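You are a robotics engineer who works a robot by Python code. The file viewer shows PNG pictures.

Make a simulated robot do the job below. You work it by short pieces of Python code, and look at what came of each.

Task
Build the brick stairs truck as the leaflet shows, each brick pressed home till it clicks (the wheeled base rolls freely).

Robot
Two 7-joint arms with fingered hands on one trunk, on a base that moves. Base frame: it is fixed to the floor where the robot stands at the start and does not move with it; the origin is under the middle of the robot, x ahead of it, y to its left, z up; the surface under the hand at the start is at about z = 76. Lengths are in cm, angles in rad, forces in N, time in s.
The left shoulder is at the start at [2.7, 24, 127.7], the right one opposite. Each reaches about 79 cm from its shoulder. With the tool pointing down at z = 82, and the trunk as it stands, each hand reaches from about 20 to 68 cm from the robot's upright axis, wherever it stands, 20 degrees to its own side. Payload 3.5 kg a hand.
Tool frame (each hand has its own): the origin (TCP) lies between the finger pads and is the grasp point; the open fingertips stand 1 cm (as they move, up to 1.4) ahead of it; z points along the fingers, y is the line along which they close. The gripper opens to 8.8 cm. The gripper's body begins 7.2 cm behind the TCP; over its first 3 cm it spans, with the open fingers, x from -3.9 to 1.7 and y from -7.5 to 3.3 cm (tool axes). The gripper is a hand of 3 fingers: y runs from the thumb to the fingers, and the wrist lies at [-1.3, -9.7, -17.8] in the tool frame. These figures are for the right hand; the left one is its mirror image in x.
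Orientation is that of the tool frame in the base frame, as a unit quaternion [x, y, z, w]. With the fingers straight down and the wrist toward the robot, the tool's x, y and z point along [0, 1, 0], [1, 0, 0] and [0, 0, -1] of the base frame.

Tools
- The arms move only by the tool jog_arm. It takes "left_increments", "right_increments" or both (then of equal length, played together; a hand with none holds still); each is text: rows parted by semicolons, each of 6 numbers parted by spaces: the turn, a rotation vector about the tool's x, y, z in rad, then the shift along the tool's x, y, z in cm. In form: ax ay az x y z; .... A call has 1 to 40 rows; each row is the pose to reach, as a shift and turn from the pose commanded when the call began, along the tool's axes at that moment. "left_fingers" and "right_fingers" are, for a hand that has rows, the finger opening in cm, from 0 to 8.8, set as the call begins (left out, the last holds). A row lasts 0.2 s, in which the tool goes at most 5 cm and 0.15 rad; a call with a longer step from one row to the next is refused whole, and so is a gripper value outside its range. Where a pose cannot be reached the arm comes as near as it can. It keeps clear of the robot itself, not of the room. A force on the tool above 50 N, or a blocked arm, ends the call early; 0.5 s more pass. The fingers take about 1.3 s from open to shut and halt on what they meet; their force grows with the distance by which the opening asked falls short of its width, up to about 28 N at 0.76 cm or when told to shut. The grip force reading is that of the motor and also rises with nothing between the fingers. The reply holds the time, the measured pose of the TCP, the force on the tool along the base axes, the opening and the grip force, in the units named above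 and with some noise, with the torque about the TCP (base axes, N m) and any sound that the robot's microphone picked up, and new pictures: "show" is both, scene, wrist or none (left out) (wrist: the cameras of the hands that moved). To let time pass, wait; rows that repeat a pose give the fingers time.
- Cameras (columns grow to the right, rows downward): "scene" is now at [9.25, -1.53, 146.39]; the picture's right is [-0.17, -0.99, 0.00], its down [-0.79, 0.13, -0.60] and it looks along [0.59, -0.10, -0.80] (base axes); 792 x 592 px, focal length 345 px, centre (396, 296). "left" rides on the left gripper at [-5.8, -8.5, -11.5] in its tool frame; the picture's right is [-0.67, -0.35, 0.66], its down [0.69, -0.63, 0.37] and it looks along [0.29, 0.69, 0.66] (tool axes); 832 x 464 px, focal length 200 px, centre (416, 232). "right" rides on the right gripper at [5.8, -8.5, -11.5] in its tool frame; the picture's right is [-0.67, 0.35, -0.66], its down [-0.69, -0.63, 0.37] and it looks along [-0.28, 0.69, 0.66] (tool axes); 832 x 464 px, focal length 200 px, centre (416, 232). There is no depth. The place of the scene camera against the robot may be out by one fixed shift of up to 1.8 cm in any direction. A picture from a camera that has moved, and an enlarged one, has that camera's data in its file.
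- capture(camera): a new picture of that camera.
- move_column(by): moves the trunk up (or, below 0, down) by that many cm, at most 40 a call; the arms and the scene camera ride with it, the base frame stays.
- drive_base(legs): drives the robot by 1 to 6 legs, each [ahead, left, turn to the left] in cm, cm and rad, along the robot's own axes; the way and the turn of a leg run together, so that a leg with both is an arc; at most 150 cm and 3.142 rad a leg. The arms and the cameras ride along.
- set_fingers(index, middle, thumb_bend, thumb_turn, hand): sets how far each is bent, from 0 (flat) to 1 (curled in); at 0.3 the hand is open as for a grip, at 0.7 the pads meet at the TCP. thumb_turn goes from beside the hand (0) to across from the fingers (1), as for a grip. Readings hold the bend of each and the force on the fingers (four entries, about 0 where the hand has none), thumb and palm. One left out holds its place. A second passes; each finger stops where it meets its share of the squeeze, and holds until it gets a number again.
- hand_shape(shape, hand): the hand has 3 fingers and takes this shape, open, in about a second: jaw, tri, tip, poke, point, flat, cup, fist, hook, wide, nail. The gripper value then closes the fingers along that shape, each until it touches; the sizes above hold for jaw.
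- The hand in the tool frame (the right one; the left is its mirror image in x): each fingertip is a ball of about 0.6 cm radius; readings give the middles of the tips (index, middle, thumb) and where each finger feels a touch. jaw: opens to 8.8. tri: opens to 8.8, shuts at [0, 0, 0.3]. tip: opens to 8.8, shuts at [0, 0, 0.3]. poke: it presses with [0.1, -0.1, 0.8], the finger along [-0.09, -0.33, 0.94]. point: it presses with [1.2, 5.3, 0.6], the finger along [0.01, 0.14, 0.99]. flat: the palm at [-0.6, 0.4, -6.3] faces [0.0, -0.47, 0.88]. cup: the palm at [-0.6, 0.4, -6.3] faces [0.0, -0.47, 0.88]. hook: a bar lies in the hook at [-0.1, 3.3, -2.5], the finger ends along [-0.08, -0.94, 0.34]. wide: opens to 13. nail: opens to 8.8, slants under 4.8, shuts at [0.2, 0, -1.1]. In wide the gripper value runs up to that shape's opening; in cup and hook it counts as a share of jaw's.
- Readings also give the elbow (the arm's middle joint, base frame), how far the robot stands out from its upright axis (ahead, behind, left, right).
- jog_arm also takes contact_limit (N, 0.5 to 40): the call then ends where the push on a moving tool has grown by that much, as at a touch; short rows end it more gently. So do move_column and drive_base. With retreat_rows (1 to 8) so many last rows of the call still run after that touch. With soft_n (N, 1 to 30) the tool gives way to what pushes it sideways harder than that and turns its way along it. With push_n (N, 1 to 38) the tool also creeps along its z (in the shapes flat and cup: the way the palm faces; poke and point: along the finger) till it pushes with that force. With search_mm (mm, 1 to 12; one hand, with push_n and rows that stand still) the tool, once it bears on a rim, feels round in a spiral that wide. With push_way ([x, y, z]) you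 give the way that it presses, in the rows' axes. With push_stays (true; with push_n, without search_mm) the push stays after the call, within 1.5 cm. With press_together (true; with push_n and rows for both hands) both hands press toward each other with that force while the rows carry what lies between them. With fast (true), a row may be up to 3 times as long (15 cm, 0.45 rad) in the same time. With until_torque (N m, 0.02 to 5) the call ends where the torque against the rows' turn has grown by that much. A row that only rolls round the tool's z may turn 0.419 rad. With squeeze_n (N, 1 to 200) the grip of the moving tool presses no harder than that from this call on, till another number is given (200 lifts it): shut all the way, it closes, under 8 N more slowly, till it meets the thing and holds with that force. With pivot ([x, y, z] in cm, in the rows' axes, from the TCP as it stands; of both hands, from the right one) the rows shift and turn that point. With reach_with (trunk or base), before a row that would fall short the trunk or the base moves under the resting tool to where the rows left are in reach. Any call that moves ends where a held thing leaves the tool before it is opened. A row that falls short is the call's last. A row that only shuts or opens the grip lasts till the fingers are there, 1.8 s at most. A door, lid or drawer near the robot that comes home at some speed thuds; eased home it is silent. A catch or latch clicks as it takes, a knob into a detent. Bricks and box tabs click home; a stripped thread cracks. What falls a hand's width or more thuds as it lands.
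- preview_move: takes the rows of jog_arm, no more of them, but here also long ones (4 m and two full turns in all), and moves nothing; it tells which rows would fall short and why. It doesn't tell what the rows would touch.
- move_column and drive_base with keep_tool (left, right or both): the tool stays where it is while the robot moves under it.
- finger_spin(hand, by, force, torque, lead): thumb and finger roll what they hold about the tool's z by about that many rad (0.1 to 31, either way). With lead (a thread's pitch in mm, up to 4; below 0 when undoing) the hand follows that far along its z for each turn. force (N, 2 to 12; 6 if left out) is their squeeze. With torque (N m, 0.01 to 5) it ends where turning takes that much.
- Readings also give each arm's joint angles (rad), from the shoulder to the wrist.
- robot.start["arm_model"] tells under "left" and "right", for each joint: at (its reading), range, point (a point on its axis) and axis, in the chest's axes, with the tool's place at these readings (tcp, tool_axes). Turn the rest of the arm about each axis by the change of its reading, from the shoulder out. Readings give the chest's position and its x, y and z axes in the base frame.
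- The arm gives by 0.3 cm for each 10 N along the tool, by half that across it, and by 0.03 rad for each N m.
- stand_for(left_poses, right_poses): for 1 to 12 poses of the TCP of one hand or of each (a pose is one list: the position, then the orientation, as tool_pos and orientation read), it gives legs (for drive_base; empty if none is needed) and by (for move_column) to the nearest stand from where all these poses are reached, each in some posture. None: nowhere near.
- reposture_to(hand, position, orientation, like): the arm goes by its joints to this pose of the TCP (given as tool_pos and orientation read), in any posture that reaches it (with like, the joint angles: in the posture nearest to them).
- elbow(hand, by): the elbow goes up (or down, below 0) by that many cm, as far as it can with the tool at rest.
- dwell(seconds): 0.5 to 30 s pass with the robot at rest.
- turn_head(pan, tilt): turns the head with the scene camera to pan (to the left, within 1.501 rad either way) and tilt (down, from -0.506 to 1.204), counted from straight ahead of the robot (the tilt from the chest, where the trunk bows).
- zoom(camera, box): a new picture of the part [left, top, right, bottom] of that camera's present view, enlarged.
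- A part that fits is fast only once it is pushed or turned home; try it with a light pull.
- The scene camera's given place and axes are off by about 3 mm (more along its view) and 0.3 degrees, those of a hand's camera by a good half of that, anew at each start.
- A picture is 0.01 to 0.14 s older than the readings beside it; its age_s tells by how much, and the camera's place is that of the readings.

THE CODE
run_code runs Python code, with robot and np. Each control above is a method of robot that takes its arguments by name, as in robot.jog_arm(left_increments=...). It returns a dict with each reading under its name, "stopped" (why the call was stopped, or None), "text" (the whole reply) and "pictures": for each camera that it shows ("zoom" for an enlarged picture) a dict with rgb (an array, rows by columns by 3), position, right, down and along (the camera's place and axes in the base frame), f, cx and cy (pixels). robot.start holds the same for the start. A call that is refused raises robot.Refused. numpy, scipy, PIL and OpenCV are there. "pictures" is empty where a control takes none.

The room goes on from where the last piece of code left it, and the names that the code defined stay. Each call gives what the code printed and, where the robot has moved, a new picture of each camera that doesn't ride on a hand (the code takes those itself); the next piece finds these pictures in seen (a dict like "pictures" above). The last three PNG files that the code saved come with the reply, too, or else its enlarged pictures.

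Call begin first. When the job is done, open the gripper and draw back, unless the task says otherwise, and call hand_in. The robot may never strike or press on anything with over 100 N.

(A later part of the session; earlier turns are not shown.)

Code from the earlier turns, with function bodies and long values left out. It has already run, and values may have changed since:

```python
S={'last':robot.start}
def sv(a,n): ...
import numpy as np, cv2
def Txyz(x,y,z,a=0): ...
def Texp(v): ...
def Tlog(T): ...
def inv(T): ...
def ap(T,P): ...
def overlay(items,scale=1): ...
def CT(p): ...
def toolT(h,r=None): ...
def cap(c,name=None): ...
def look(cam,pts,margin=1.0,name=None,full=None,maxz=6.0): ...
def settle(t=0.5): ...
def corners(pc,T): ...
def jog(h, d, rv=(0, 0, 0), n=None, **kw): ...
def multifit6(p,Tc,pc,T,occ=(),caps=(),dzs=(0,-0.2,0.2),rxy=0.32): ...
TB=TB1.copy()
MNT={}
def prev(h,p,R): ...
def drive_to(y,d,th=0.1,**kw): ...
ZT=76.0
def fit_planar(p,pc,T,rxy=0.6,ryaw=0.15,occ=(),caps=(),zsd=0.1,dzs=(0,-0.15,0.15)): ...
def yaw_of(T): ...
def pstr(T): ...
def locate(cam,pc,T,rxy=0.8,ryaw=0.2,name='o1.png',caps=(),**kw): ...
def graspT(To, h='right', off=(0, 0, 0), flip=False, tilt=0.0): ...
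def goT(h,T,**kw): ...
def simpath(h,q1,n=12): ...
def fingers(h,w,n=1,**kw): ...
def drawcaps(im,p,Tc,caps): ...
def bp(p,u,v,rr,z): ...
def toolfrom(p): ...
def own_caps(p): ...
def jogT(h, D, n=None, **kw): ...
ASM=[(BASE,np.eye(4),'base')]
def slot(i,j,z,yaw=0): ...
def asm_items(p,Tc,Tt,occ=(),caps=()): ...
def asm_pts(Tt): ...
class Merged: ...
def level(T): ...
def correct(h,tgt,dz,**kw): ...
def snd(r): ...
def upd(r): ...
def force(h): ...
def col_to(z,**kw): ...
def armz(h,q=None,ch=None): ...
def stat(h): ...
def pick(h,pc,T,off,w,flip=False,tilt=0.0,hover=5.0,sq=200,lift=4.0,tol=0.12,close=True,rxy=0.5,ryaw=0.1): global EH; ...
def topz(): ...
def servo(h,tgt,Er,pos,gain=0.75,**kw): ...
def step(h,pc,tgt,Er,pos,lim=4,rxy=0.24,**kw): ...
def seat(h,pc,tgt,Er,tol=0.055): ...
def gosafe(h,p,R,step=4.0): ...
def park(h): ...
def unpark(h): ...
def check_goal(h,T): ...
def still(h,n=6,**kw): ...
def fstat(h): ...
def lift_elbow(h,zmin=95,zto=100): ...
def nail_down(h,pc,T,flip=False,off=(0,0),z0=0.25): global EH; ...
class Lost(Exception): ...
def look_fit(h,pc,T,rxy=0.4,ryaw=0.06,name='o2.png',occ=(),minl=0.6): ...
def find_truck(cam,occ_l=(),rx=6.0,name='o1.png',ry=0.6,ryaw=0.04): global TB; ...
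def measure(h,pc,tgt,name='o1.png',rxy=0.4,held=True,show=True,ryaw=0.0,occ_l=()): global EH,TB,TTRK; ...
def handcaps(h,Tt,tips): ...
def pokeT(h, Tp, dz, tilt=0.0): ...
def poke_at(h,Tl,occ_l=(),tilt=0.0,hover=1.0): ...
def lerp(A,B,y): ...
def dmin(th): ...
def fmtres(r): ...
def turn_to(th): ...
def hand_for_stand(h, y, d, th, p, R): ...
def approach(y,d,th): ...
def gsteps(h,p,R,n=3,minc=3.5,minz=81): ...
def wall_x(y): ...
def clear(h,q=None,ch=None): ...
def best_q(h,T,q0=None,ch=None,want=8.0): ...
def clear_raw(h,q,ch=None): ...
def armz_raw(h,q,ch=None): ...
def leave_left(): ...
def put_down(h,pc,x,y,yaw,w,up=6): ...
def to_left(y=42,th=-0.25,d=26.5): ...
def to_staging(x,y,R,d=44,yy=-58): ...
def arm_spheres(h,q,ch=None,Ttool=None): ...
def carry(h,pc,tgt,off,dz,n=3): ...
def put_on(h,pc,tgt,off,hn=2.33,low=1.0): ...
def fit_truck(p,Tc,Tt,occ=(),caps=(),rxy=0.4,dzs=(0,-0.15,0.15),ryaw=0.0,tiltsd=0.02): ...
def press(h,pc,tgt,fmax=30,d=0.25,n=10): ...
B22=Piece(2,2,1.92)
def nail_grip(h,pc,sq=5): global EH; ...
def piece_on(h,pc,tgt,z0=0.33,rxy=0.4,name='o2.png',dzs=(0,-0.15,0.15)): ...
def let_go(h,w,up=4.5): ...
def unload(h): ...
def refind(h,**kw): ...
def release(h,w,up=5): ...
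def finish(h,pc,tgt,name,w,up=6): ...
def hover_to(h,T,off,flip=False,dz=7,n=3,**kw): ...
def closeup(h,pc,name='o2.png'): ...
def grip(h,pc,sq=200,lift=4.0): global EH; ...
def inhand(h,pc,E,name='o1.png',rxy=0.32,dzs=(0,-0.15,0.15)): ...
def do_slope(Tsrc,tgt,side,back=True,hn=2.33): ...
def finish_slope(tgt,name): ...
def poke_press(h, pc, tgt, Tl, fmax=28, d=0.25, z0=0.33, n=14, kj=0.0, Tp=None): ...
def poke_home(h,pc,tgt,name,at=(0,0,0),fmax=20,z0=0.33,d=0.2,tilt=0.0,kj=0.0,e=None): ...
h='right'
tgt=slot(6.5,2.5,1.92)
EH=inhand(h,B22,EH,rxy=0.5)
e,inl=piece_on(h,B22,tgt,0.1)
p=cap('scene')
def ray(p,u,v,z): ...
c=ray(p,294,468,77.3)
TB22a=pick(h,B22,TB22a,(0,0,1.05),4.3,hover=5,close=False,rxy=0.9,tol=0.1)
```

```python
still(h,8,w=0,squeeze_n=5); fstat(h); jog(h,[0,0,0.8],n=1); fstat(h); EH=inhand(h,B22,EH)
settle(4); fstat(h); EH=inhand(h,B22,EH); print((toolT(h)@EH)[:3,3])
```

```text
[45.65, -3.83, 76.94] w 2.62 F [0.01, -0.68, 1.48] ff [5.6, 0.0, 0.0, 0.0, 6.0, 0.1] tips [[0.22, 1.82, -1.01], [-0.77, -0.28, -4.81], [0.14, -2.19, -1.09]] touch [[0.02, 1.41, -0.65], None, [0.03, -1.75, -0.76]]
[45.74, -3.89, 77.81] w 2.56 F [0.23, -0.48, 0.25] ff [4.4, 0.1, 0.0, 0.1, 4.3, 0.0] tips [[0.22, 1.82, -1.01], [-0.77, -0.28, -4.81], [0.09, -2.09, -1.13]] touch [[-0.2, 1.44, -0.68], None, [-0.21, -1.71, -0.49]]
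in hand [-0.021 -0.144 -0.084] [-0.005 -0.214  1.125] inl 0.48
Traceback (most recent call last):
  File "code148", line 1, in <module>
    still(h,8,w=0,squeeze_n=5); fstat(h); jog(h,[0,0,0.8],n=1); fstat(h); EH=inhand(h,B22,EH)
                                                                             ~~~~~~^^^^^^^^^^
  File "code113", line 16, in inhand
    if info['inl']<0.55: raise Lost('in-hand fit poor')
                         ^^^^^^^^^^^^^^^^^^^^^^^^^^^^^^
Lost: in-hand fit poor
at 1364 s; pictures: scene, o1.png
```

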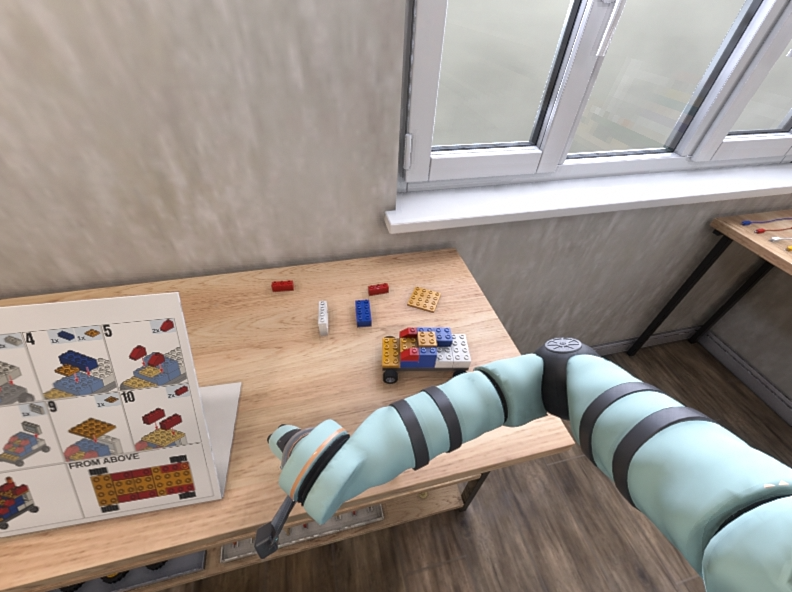

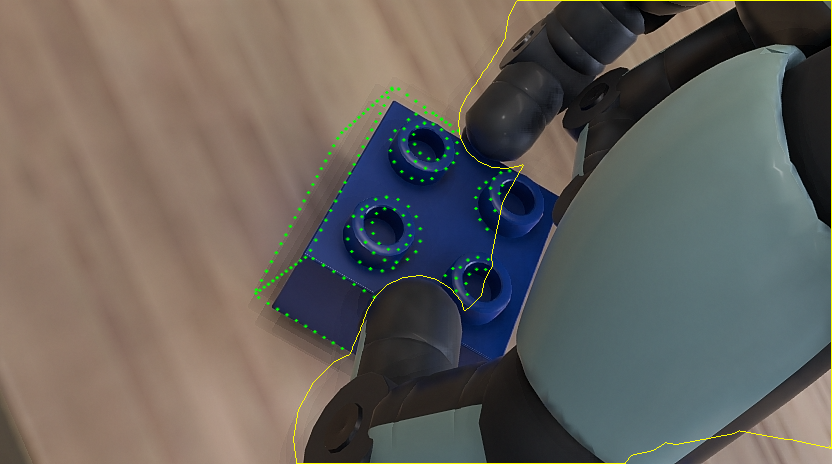

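```python
def inhand2(h,pc,E,pz,name='o1.png'):
    Tt=toolT(h); p=look(h,corners(pc,Tt@E),0.9); Tc=MNT[h]; caps=handcaps(h,np.eye(4),p['tips'][h]); best=None
    for b in (0,-0.15,0.15,-0.3,0.3,-0.45,0.45):
      for a in (0,-0.15,0.15):
        E0=E@Txyz(0,0,pz)@Texp(np.array([0,0,0,0,b,a]))@Txyz(0,0,-pz)
        E2,info=multifit6(p,Tc,pc,E0,caps=caps,dzs=(0,),rxy=0.24)
        if best is None or info['inl']>best[1]['inl']: best=(E2,info)
      if best[1]['inl']>0.9: break
    E2,info=best
    if name: sv(drawcaps(overlay([(p,Tc,pc,E2,[],caps)]),p,Tc,caps),name)
    print('in hand',Tlog(graspT(E2))[3:],E2[:3,3],'inl %.2f'%info['inl']); return E2
EH=inhand2(h,B22,EH,1.7); settle(3); fstat(h); EH=inhand2(h,B22,EH,1.7); print((toolT(h)@corners(B22,EH).tolist().__class__([0,0,0,1]))[:3] if False else ap(toolT(h),corners(B22,EH))[:,2].min())
```

```text
in hand [-0.004 -0.342 -0.024] [-0.505 -0.077  1.265] inl 0.97
[45.73, -3.89, 77.8] w 2.56 F [-0.37, 0.03, -0.11] ff [4.3, 0.1, 0.1, 0.0, 4.2, 0.0] tips [[0.22, 1.82, -1.01], [-0.77, -0.28, -4.81], [0.09, -2.09, -1.13]] touch [[-0.22, 1.5, -0.6], None, [-0.22, -1.66, -0.54]]
in hand [-0.003 -0.341 -0.025] [-0.507 -0.076  1.265] inl 0.98
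76.00723261676234
at 1367 s; pictures: scene, o1.png
```

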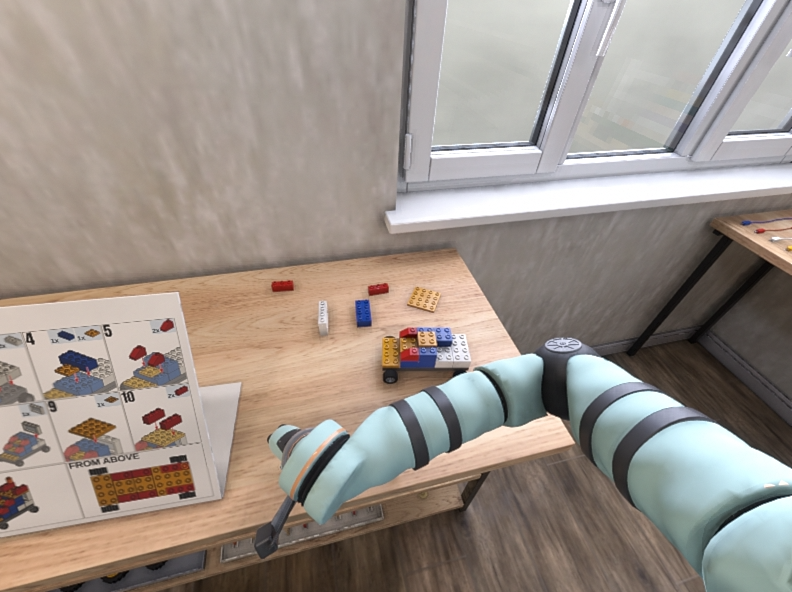

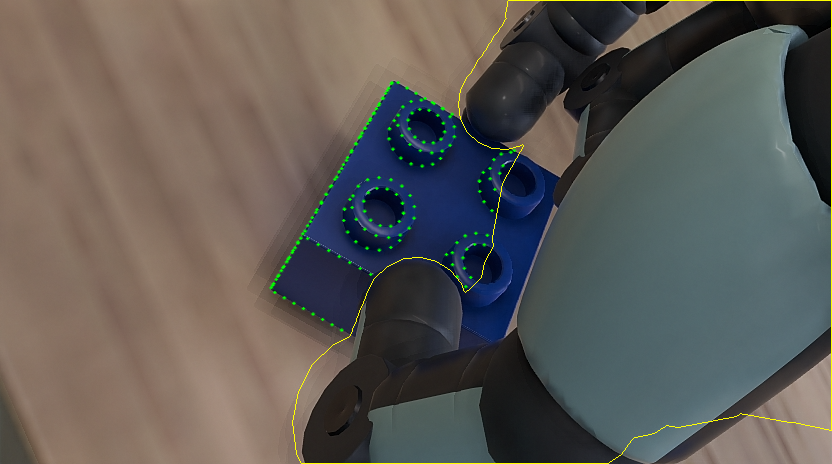

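```python
jog(h,[0,0,-0.75],n=4,contact_limit=1.5); fingers(h,4.3); settle()
TB22a,E,p=look_fit(h,B22,TB22a,0.6,0.15)
for k in range(4):
    D=graspT(E,h,(0,0,0.75))
    if np.abs(D[:3,3]).max()<0.1: break
    jogT(h,D,contact_limit=3); settle(); TB22a,E,p=look_fit(h,B22,TB22a,0.3,0.04)
EH=E
still(h,8,w=0,squeeze_n=5); fstat(h); jog(h,[0,0,1.0],n=2); fstat(h); EH=inhand2(h,B22,EH,1.7)
settle(4); fstat(h); EH=inhand2(h,B22,EH,1.7); print(ap(toolT(h),corners(B22,EH))[:,2].min())
```

```text
right [45.93 -4.40 75.98 yaw -1.031] inl 0.95 in tool [-0.697 -0.084  1.827]
right [46.00 -4.49 75.91 yaw -1.027] inl 0.98 in tool [ 0.04  -0.106  0.682]
right [46.07 -4.41 75.91 yaw -1.028] inl 0.98 in tool [-0.055  0.075  0.716]
[45.98, -4.48, 76.57] w 2.59 F [0.31, 0.11, -0.28] ff [6.1, 0.1, 0.0, 0.0, 6.2, 0.0] tips [[0.18, 1.97, -1.04], [-0.78, -0.26, -4.78], [0.11, -2.03, -1.2]] touch [[0.12, 1.5, -1.02], None, [0.08, -1.71, -0.95]]
[45.89, -4.4, 77.6] w 2.59 F [0.14, -0.02, 0.37] ff [6.1, 0.0, 0.0, 0.0, 6.1, 0.1] tips [[0.18, 1.97, -1.04], [-0.78, -0.26, -4.78], [0.11, -2.03, -1.2]] touch [[0.05, 1.47, -0.99], None, [0.09, -1.77, -0.95]]
in hand [ 0.007 -0.    -0.022] [-0.015 -0.053  0.679] inl 0.96
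[45.89, -4.4, 77.6] w 2.52 F [0.0, -0.27, 0.04] ff [6.1, 0.0, 0.0, 0.0, 6.2, 0.0] tips [[0.24, 1.74, -0.99], [-0.78, -0.26, -4.78], [0.19, -2.04, -1.1]] touch [[0.11, 1.52, -1.09], None, [0.11, -1.73, -1.05]]
in hand [ 0.    0.01 -0.01] [ 0.038 -0.052  0.702] inl 0.97
76.8806154612573
at 1381 s; pictures: scene, o2.png, o1.png
```

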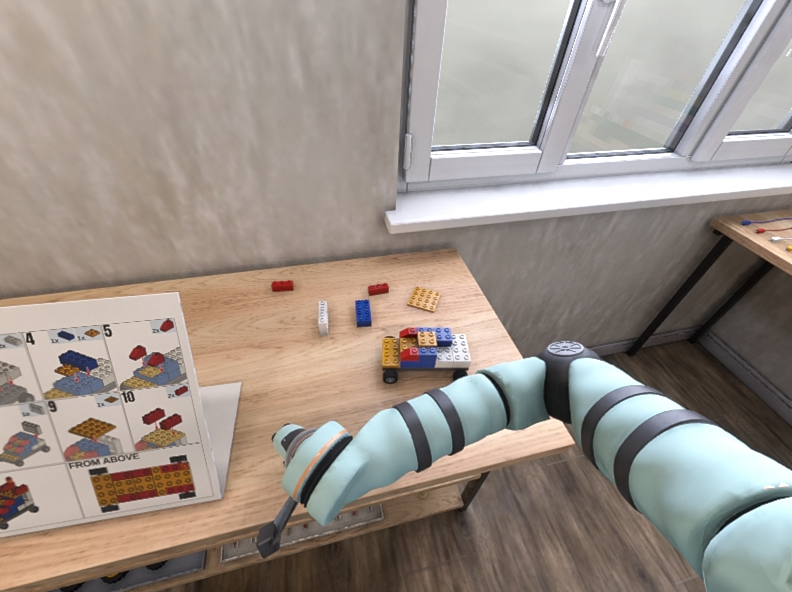

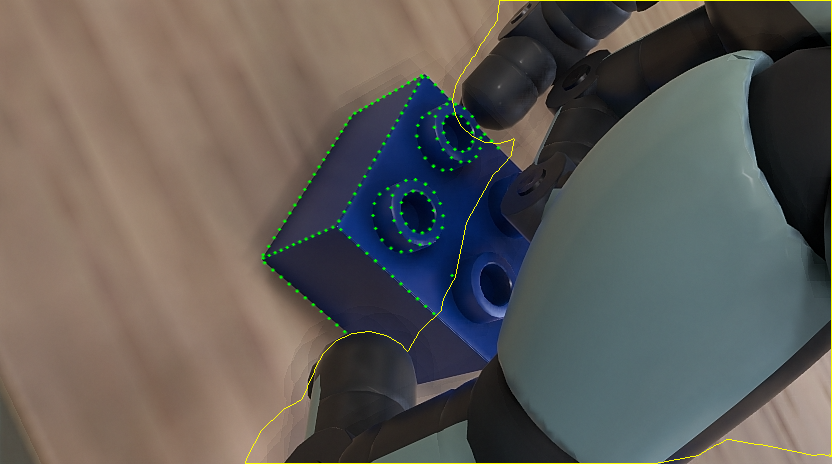

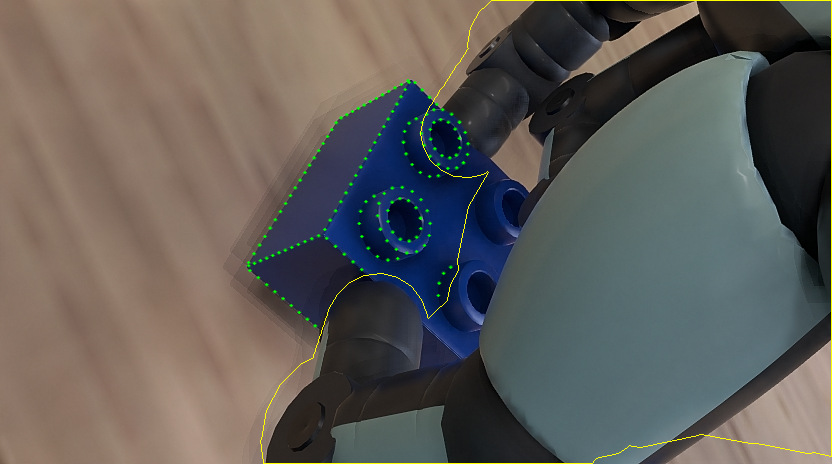

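```python
tgt=slot(6.5,0.5,1.92)
jog(h,[0,0,9]); lift_elbow(h,100,104)
Er=carry(h,B22,tgt,(0.4,-0.4),3.8,n=4)
Er,F=step(h,B22,tgt,Er,(0.4,-0.4,2.9),lim=2)
Er,F=step(h,B22,tgt,Er,(0.3,-0.3,1.6),lim=2); fstat(h); closeup(h,B22)
```

```text
right tcp [60.79, -30.47, 87.42] elbow [38.9, -56.16, 107.6] q [1.077, 1.176, -1.03, 2.112, 1.222, -1.695, 1.963] leaf (27.6, 'cam') armz 95.9
err [ 0.497 -0.076  5.727 -0.001  0.    -0.005] inl 0.92/0.80 truck [62.78 -26.97 78.53 yaw -1.692] hand [ 0.037 -0.069  0.703]
F [ 0.01  0.18 -0.02] err [ 0.389 -0.516  2.944 -0.002 -0.001 -0.001] inl 0.92/0.79 truck [62.76 -26.91 78.46 yaw -1.693] hand [ 0.044 -0.091  0.675]
F [ 0.17 -0.09 -0.3 ] err [ 0.24  -0.228  1.586 -0.004  0.003 -0.002] inl 0.88/0.80 truck [62.83 -27.10 78.53 yaw -1.693] hand [ 0.036 -0.071  0.702]
[60.63, -30.2, 83.31] w 2.52 F [0.32, 0.29, 0.09] ff [6.0, 0.1, 0.0, 0.0, 6.1, 0.1] tips [[0.24, 1.74, -0.99], [-0.78, -0.26, -4.78], [0.19, -2.04, -1.1]] touch [[0.17, 1.52, -1.02], None, [0.21, -1.69, -1.1]]
at 1392 s; pictures: scene, o1.png, o2.png
```

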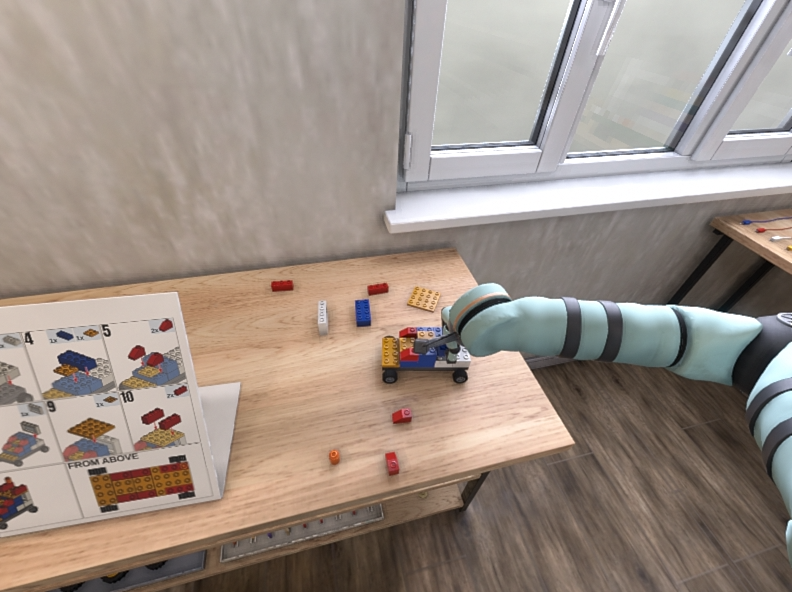

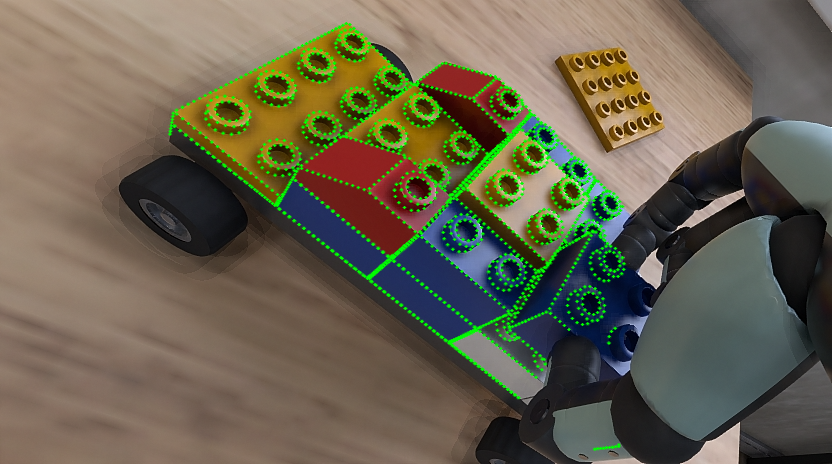

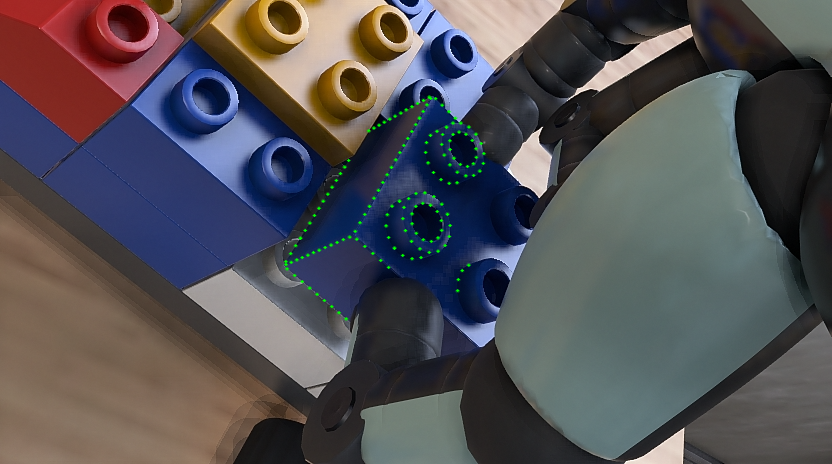

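```python
Er,F=step(h,B22,tgt,Er,(0.07,-0.05,1.3),lim=1.5)
for z in (1.1,0.95):
    if F[2]>0.9: break
    Er,F=step(h,B22,tgt,Er,(0.04,-0.03,z),lim=1.5)
fstat(h); closeup(h,B22)
```

```text
F [-0.08 -0.01 -0.37] err [ 0.078 -0.228  1.259 -0.002  0.006  0.001] inl 0.92/0.81 truck [62.72 -27.02 78.43 yaw -1.694] hand [ 0.041 -0.058  0.713]
F [ 0.15 -0.09 -0.23] err [ 0.056 -0.043  1.134  0.005 -0.001 -0.001] inl 0.94/0.81 truck [62.84 -26.97 78.54 yaw -1.692] hand [ 0.037 -0.059  0.719]
F [-0.11 -0.01  0.02] err [ 0.136 -0.085  0.975 -0.003 -0.003  0.007] inl 0.96/0.81 truck [62.84 -26.92 78.39 yaw -1.691] hand [ 0.033 -0.056  0.717]
[60.68, -30.01, 82.76] w 2.53 F [-0.21, 0.14, 0.09] ff [7.2, 0.1, 0.1, 0.0, 6.2, 0.2] tips [[0.24, 1.74, -0.99], [-0.78, -0.26, -4.78], [0.19, -2.04, -1.1]] touch [[0.24, 1.56, -1.03], None, [0.18, -1.68, -1.15]]
at 1396 s; pictures: scene, o1.png, o2.png
```

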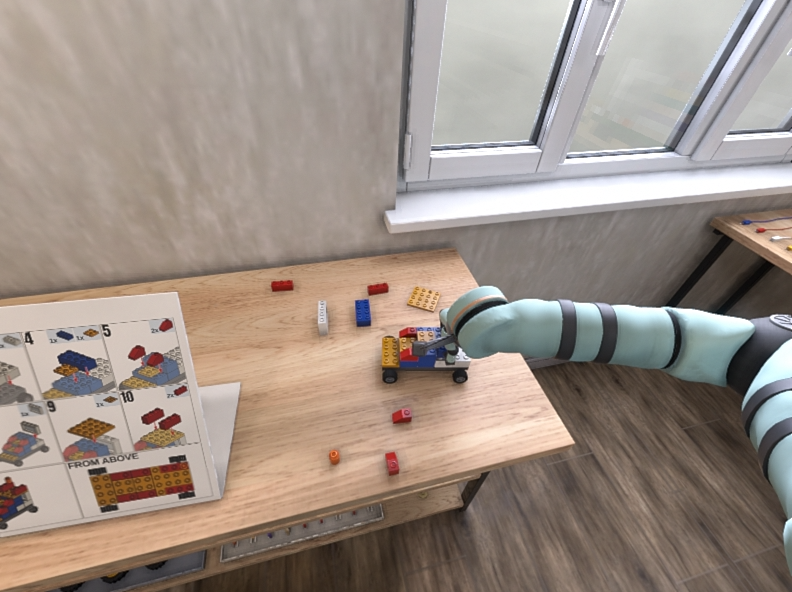

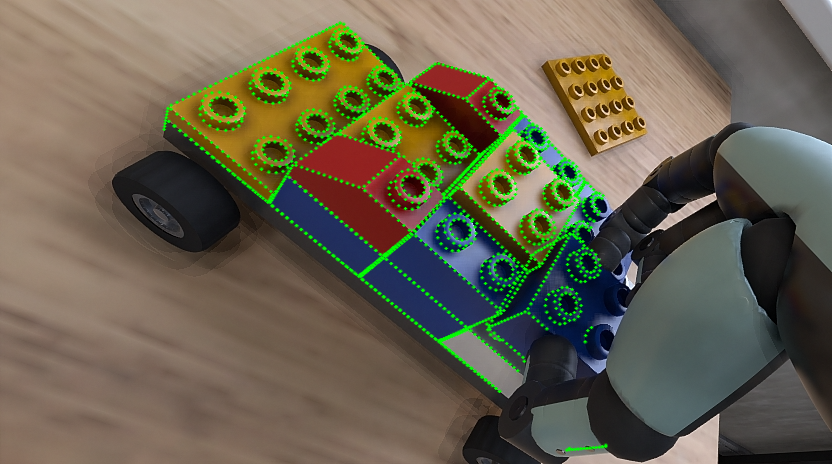

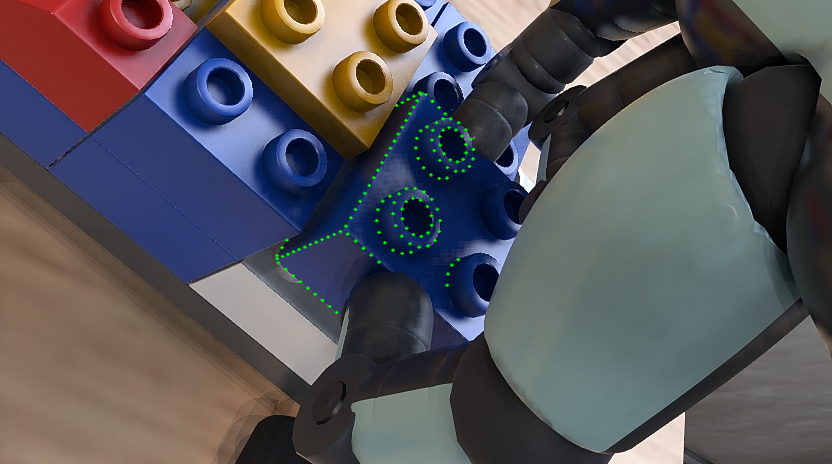

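```python
for k in range(5):
    Er,F=step(h,B22,tgt,Er,(0.01,0.0,1.03),lim=2)
    e=Tlog(Er)
    if np.abs(e[:2]).max()<0.055 and e[2]<1.12: break
fstat(h)
if np.abs(e[:2]).max()<0.07:
    still(h,3,w=0,squeeze_n=1.5); fstat(h); Er=measure(h,B22,tgt)
```

```text
F [ 0.24 -0.33 -0.48] err [ 0.08  -0.051  1.034 -0.004  0.005 -0.003] inl 0.91/0.82 truck [62.74 -26.98 78.42 yaw -1.691] hand [ 0.034 -0.063  0.712]
F [-0.15  0.11  0.42] err [ 0.086  0.027  1.098  0.004 -0.001 -0.002] inl 0.94/0.82 truck [62.85 -26.84 78.60 yaw -1.692] hand [ 0.045 -0.07   0.705]
F [ 0.28 -0.51  0.81] err [ 0.082  0.031  1.042  0.006 -0.004 -0.001] inl 0.95/0.81 truck [62.77 -26.70 78.54 yaw -1.691] hand [ 0.035 -0.058  0.713]
F [-0.58 -0.15  0.75] err [ 0.079 -0.033  1.029 -0.001  0.002 -0.003] inl 0.91/0.81 truck [62.69 -26.67 78.58 yaw -1.692] hand [ 0.039 -0.075  0.692]
F [0.11 0.58 1.27] err [ 0.109 -0.046  0.995 -0.002  0.004  0.007] inl 0.91/0.80 truck [62.66 -26.72 78.44 yaw -1.692] hand [ 0.037 -0.066  0.704]
[60.93, -29.71, 82.74] w 2.53 F [-0.45, 0.29, 1.32] ff [8.9, 0.0, 0.1, 0.0, 6.7, 0.0] tips [[0.24, 1.74, -0.99], [-0.78, -0.26, -4.78], [0.19, -2.04, -1.1]] touch [[0.19, 1.62, -0.9], None, [0.21, -1.69, -1.09]]
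at 1402 s; pictures: scene, o1.png
```

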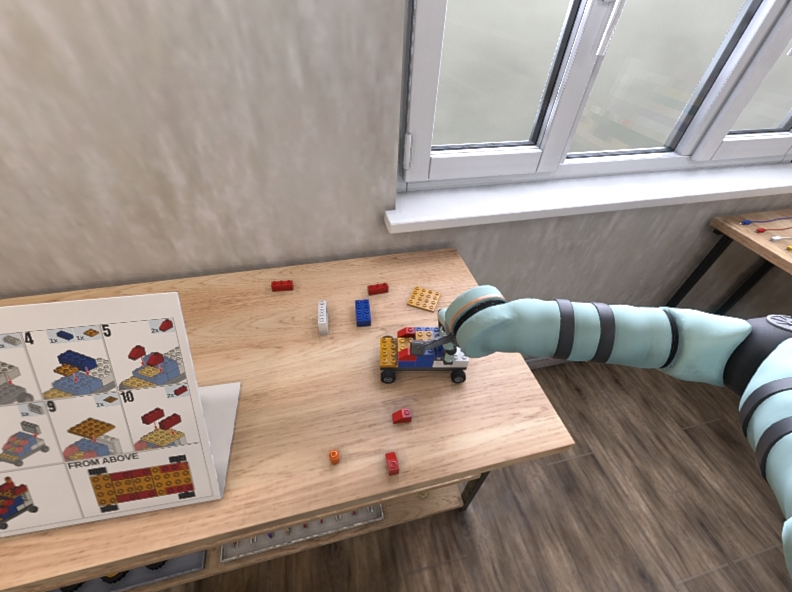

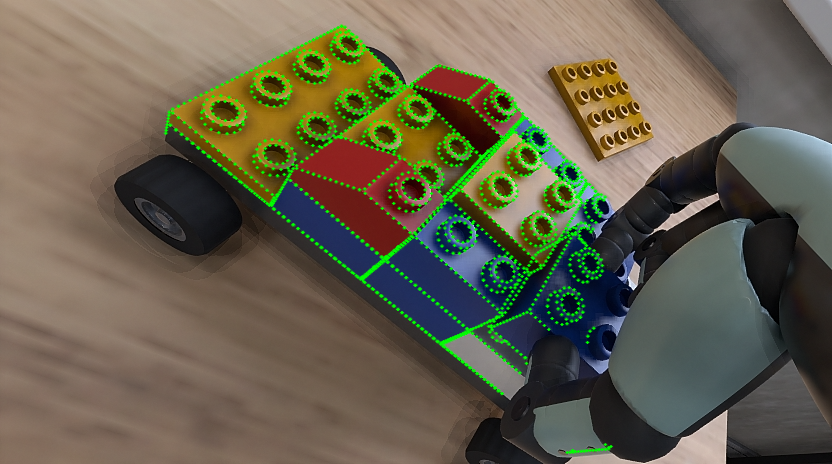

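```python
jog(h,[0,0,0.25]); settle(); Er=measure(h,B22,tgt,rxy=0.24)
for k in range(5):
    e=Tlog(Er)
    if e[0]<0.055 and abs(e[1])<0.05 and e[2]<1.3: break
    Er,F=step(h,B22,tgt,Er,(0.02,-0.01,1.2),lim=2)
e=Tlog(Er); fstat(h)
if np.abs(e[:2]).max()<0.07:
    still(h,3,w=0,squeeze_n=1.5); fstat(h); Er=measure(h,B22,tgt)
```

```text
err [ 0.071 -0.061  1.131 -0.004  0.007  0.009] inl 0.92/0.81 truck [62.79 -26.52 78.49 yaw -1.693] hand [ 0.056 -0.073  0.696]
F [-0.02 -0.32 -0.09] err [ 0.152 -0.051  1.3    0.003 -0.017 -0.002] inl 0.92/0.82 truck [62.73 -26.62 78.53 yaw -1.693] hand [ 0.025 -0.069  0.69 ]
F [ 0.18 -0.04 -0.01] err [0.041 0.014 1.176 0.001 0.011 0.   ] inl 0.93/0.81 truck [62.87 -26.60 78.65 yaw -1.692] hand [ 0.055 -0.08   0.688]
[60.85, -29.66, 82.95] w 2.53 F [-0.03, -0.32, -0.14] ff [6.4, 0.1, 0.0, 0.1, 6.5, 0.1] tips [[0.24, 1.74, -0.99], [-0.78, -0.26, -4.78], [0.19, -2.04, -1.1]] touch [[0.26, 1.5, -1.01], None, [0.21, -1.76, -1.04]]
[60.85, -29.66, 82.95] w 2.7 F [0.39, 0.05, -0.14] ff [2.3, 0.0, 0.0, 0.0, 2.2, 0.0] tips [[0.02, 1.8, -0.94], [-0.74, -0.32, -4.25], [0.13, -2.3, -1.08]] touch [[0.08, 1.47, -1.01], None, [0.09, -1.7, -1.09]]
err [ 0.095 -0.028  1.204  0.021 -0.001  0.002] inl 0.91/0.82 truck [62.87 -26.60 78.65 yaw -1.692] hand [ 0.001 -0.123  0.66 ]
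at 1407 s; pictures: scene, o1.png
```

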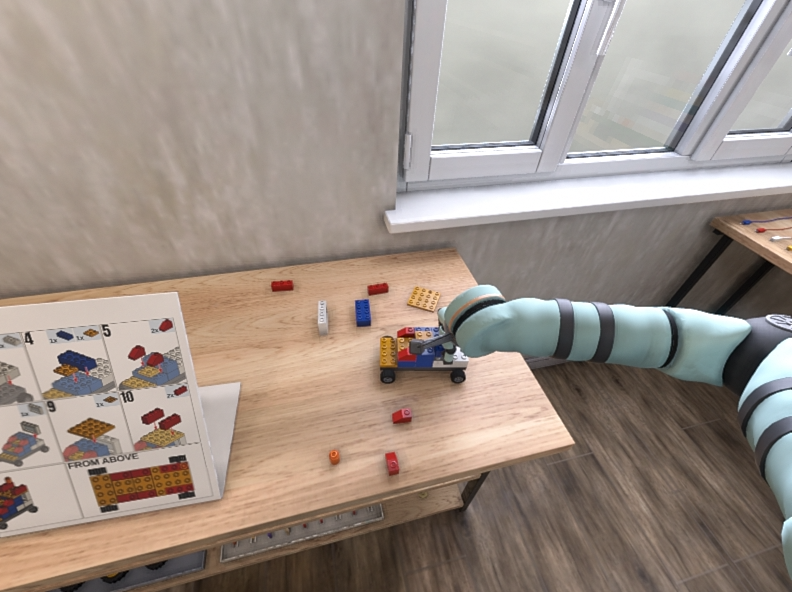

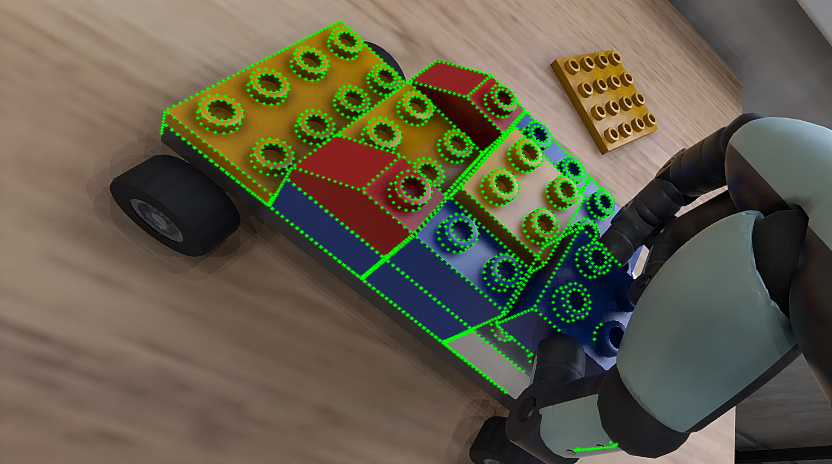

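```python
for k in range(4):
    Er,F=step(h,B22,tgt,Er,(0.0,-0.0,1.12),lim=2); e=Tlog(Er)
    if e[0]<0.06 and abs(e[1])<0.055 and e[2]<1.25: break
fingers(h,3.3); fstat(h); jog(h,[0,0,1.5],contact_limit=3); jog(h,[0,0,3]); settle()
e,inl=piece_on(h,B22,tgt,0.35,rxy=0.56)
```

```text
F [-0.53  0.09  1.03] err [ 0.057 -0.002  1.122 -0.009 -0.002  0.002] inl 0.93/0.81 truck [62.78 -26.54 78.67 yaw -1.693] hand [-0.013 -0.133  0.702]
[61.08, -29.73, 82.92] w 3.21 F [-0.19, -0.1, 1.02] ff [1.4, 0.0, 0.1, 0.0, 0.0, 0.0] tips [[0.17, 2.23, -1.1], [-0.74, -0.32, -4.25], [0.16, -2.33, -1.08]] touch [[0.11, 2.28, -0.58], None, None]
truck [62.70 -26.61 78.45 yaw -1.693] inl 0.80 [ 0.001 -0.001  0.   ]
piece [-0.135 -0.217  0.653  0.036  0.037  0.002] inl 0.85
at 1412 s; pictures: scene, o1.png, o2.png
```

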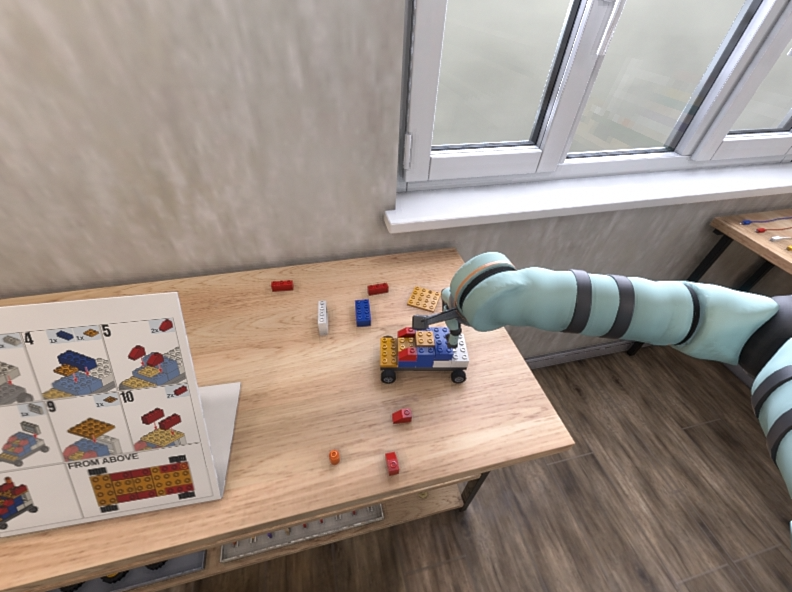

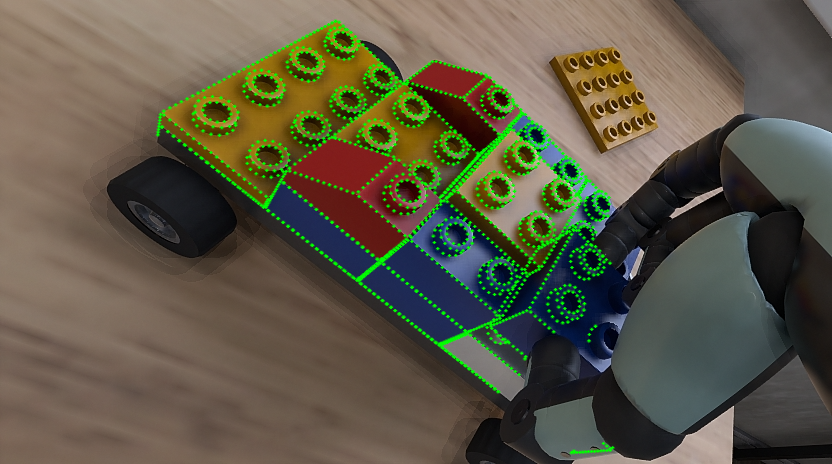

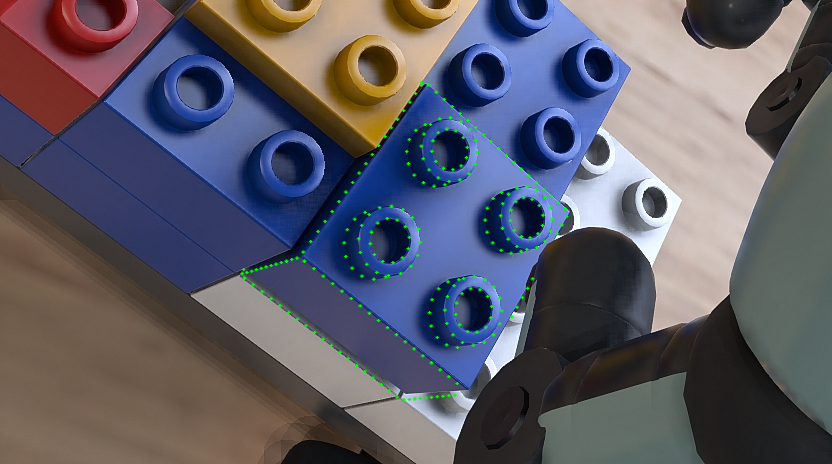

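```python
e,inl=piece_on(h,B22,tgt,0.33,rxy=0.16,dzs=(0,))
p=look('scene',asm_pts(TB),0.5,name='z1.png')
```

```text
truck [62.70 -26.61 78.45 yaw -1.693] inl 0.80 [ 0.001 -0.001  0.   ]
piece [-0.136 -0.218  0.652  0.035  0.038  0.003] inl 0.85
at 1412 s; pictures: o2.png, z1.png
```

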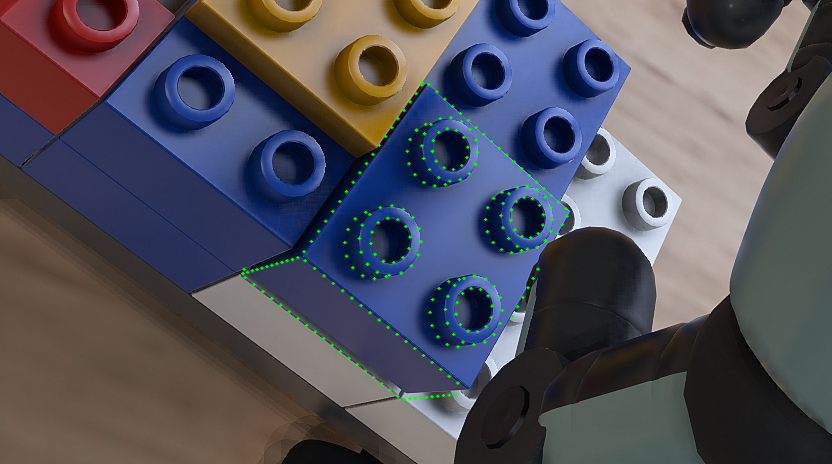

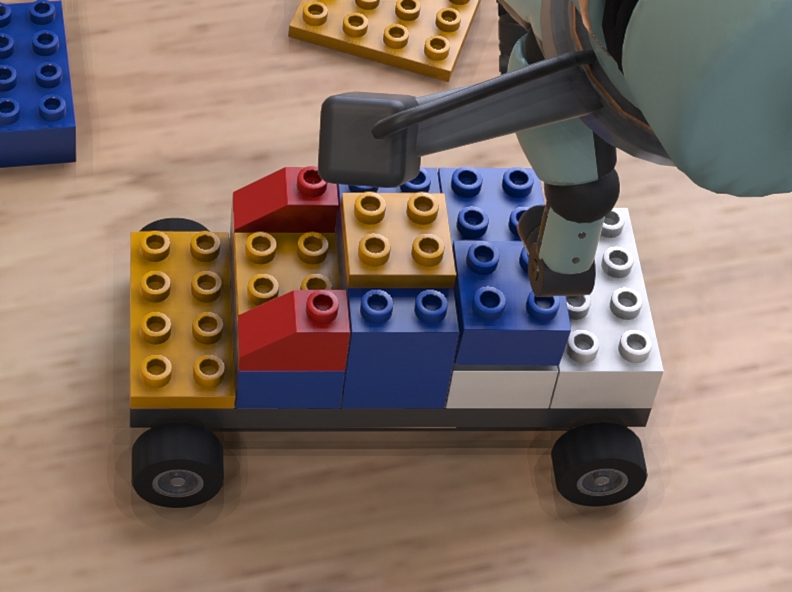

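```python
def piece_scene(pc,tgt,z0=0.33,name='o1.png',rxy=0.24):
    Tp=tgt@Txyz(0,0,z0); p=look('scene',asm_pts(TB),0.5); Tc=CT(p); caps=handcaps(h,toolT(h),S['last'][h+'_fingertips'])
    T2,it=fit_truck(p,Tc,TB,[(pc,TB@Tp)],caps,0.72,ryaw=0.0); oc=[(q,T2@t) for q,t,_ in ASM]
    E,info=multifit6(p,Tc,pc,T2@Tp,oc,caps,dzs=(0,),rxy=rxy); e=Tlog(inv(T2@tgt)@E); v=(inv(T2)@Tc)[:3,3]-Tp[:3,3]
    print('scene: truck',pstr(T2),'inl %.2f'%it['inl'],'piece',e,'inl %.2f'%info['inl'],'view',v/v[2])
    if name: sv(overlay(asm_items(p,Tc,T2,[(pc,E)],caps)+[(p,Tc,pc,E,oc,caps)]),name)
    return e,v/v[2]
es,vs=piece_scene(B22,tgt); vh=(inv(TTRK)@MNT[h])[:3,3]-tgt[:3,3]; vh/=vh[2]; print(vh)
for z in (0.33,0.41): print(z,(e[:3]+vh*(z-e[2])),(es[:3]+vs*(z-es[2])))
```

```text
scene: truck [62.92 -26.71 78.48 yaw -1.690] inl 0.76 piece [-0.04  -0.21   0.292 -0.029  0.034  0.007] inl 0.65 view [-0.228 -0.749  1.   ]
[-0.314 -0.453  1.   ]
0.33 [-0.035 -0.072  0.33 ] [-0.049 -0.239  0.33 ]
0.41 [-0.06  -0.108  0.41 ] [-0.067 -0.299  0.41 ]
at 1412 s; pictures: o1.png
```

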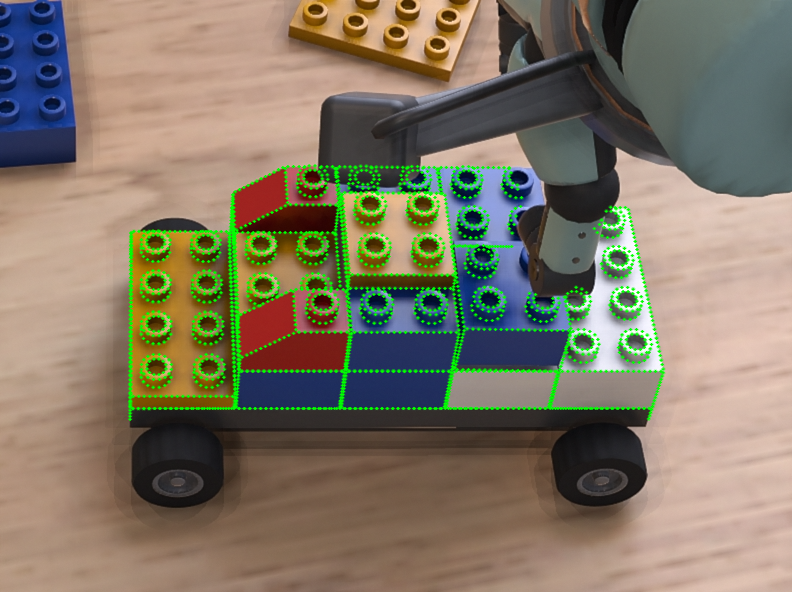

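```python
upd(robot.hand_shape(shape='poke',hand=h)); settle()
Tp=tgt@Txyz(0,-0.08,0.37); Tl=tgt.copy(); Tl[:3,3]=ap(Tp,np.array([0,0,1.92+0.2]))
poke_at(h,Tl,[(B22,Tp)],tilt=-0.2)
e,inl=piece_on(h,B22,tgt,0.37,rxy=0.16,dzs=(0,)); vh=(inv(TTRK)@MNT[h])[:3,3]-tgt[:3,3]; vh/=vh[2]; print(vh,e[:3]+vh*(0.37-e[2]))
es,vs=piece_scene(B22,tgt)
```

```text
poke off [-0.164  0.006  1.82 ]
poke off [-0.1   -0.172  0.591]
poke off [-0.05  -0.034  0.027]
truck [62.80 -26.69 78.38 yaw -1.692] inl 0.81 [-0.    -0.001 -0.   ]
piece [-0.03  -0.026  0.411  0.067  0.027  0.008] inl 0.89
[-0.381 -0.758  1.   ] [-0.014  0.006  0.37 ]
scene: truck [62.92 -26.71 78.48 yaw -1.689] inl 0.70 piece [ 0.001  0.44  -0.709 -0.056  0.116  0.087] inl 0.27 view [-0.229 -0.748  1.   ]
at 1418 s; pictures: scene, o2.png, o1.png
```

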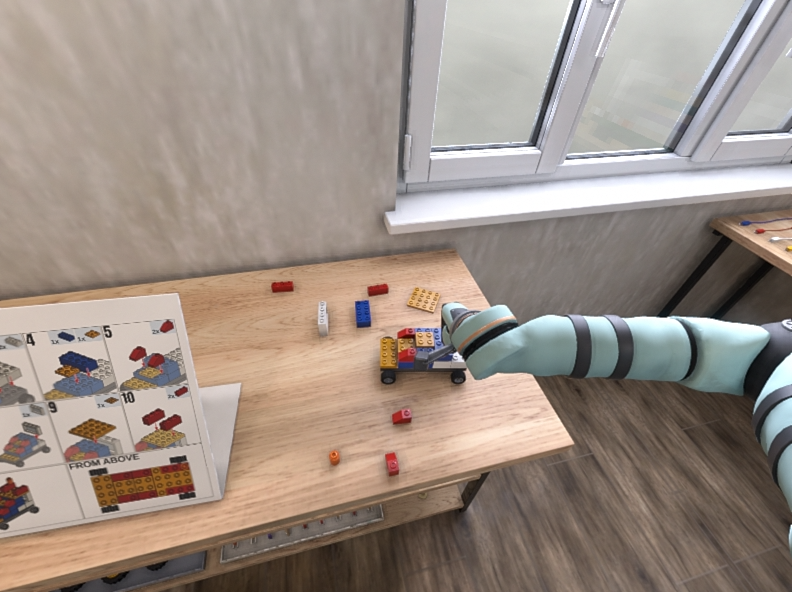

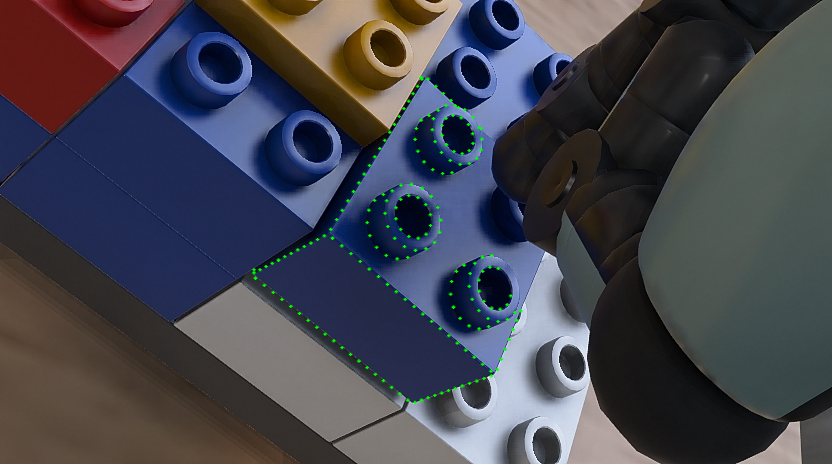

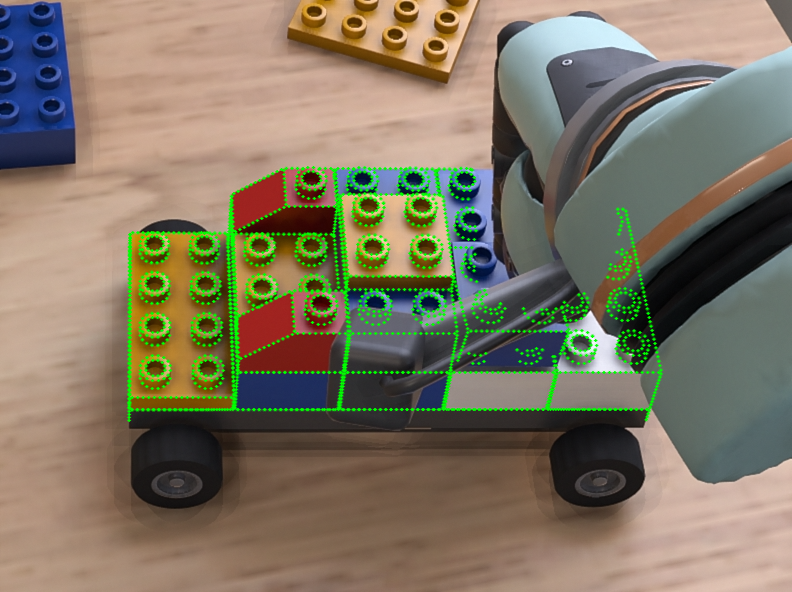

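```python
Tp=tgt@Texp(e)
ok=poke_press(h,B22,tgt,Tl,fmax=9,d=0.18,kj=0.12,Tp=Tp,n=6); fstat(h)
```

```text
F [ 0.49 -0.14  0.11] piece [-0.004  0.007  0.273 -0.027 -0.018  0.008] inl 0.95 tip [-0.119  0.133  0.381] truck [62.83 -26.88 78.51 yaw -1.692] tilt [ 0.001 -0.   ]
F [ 0.06 -0.5   2.52] piece [ 0.005  0.004  0.276 -0.026 -0.023  0.005] inl 0.95 tip [-0.085  0.11   0.332] truck [62.85 -26.80 78.57 yaw -1.692] tilt [ 0.002 -0.001]
F [ 0.83 -0.18  5.16] piece [ 0.001  0.011  0.27  -0.025 -0.02   0.006] inl 0.95 tip [-0.025 -0.036  0.345] truck [62.76 -26.71 78.55 yaw -1.693] tilt [ 0.002 -0.001]
F [-1.34  0.26  9.66] piece [ 0.004  0.012  0.251 -0.031 -0.02   0.007] inl 0.95 tip [-0.034  0.122  0.41 ] truck [62.77 -26.72 78.54 yaw -1.692] tilt [ 0.002 -0.001]
[60.78, -29.85, 84.0] w 0.04 F [-1.45, -0.06, 9.06] ff [9.1, 0.1, 0.0, 0.0, 0.0, 0.0] tips [[0.17, 0.04, 0.11], [-0.72, -0.35, -3.88], [0.49, -0.35, -3.49]] touch [[0.36, 0.32, 0.84], None, None]
at 1424 s; pictures: scene, o1.png
```

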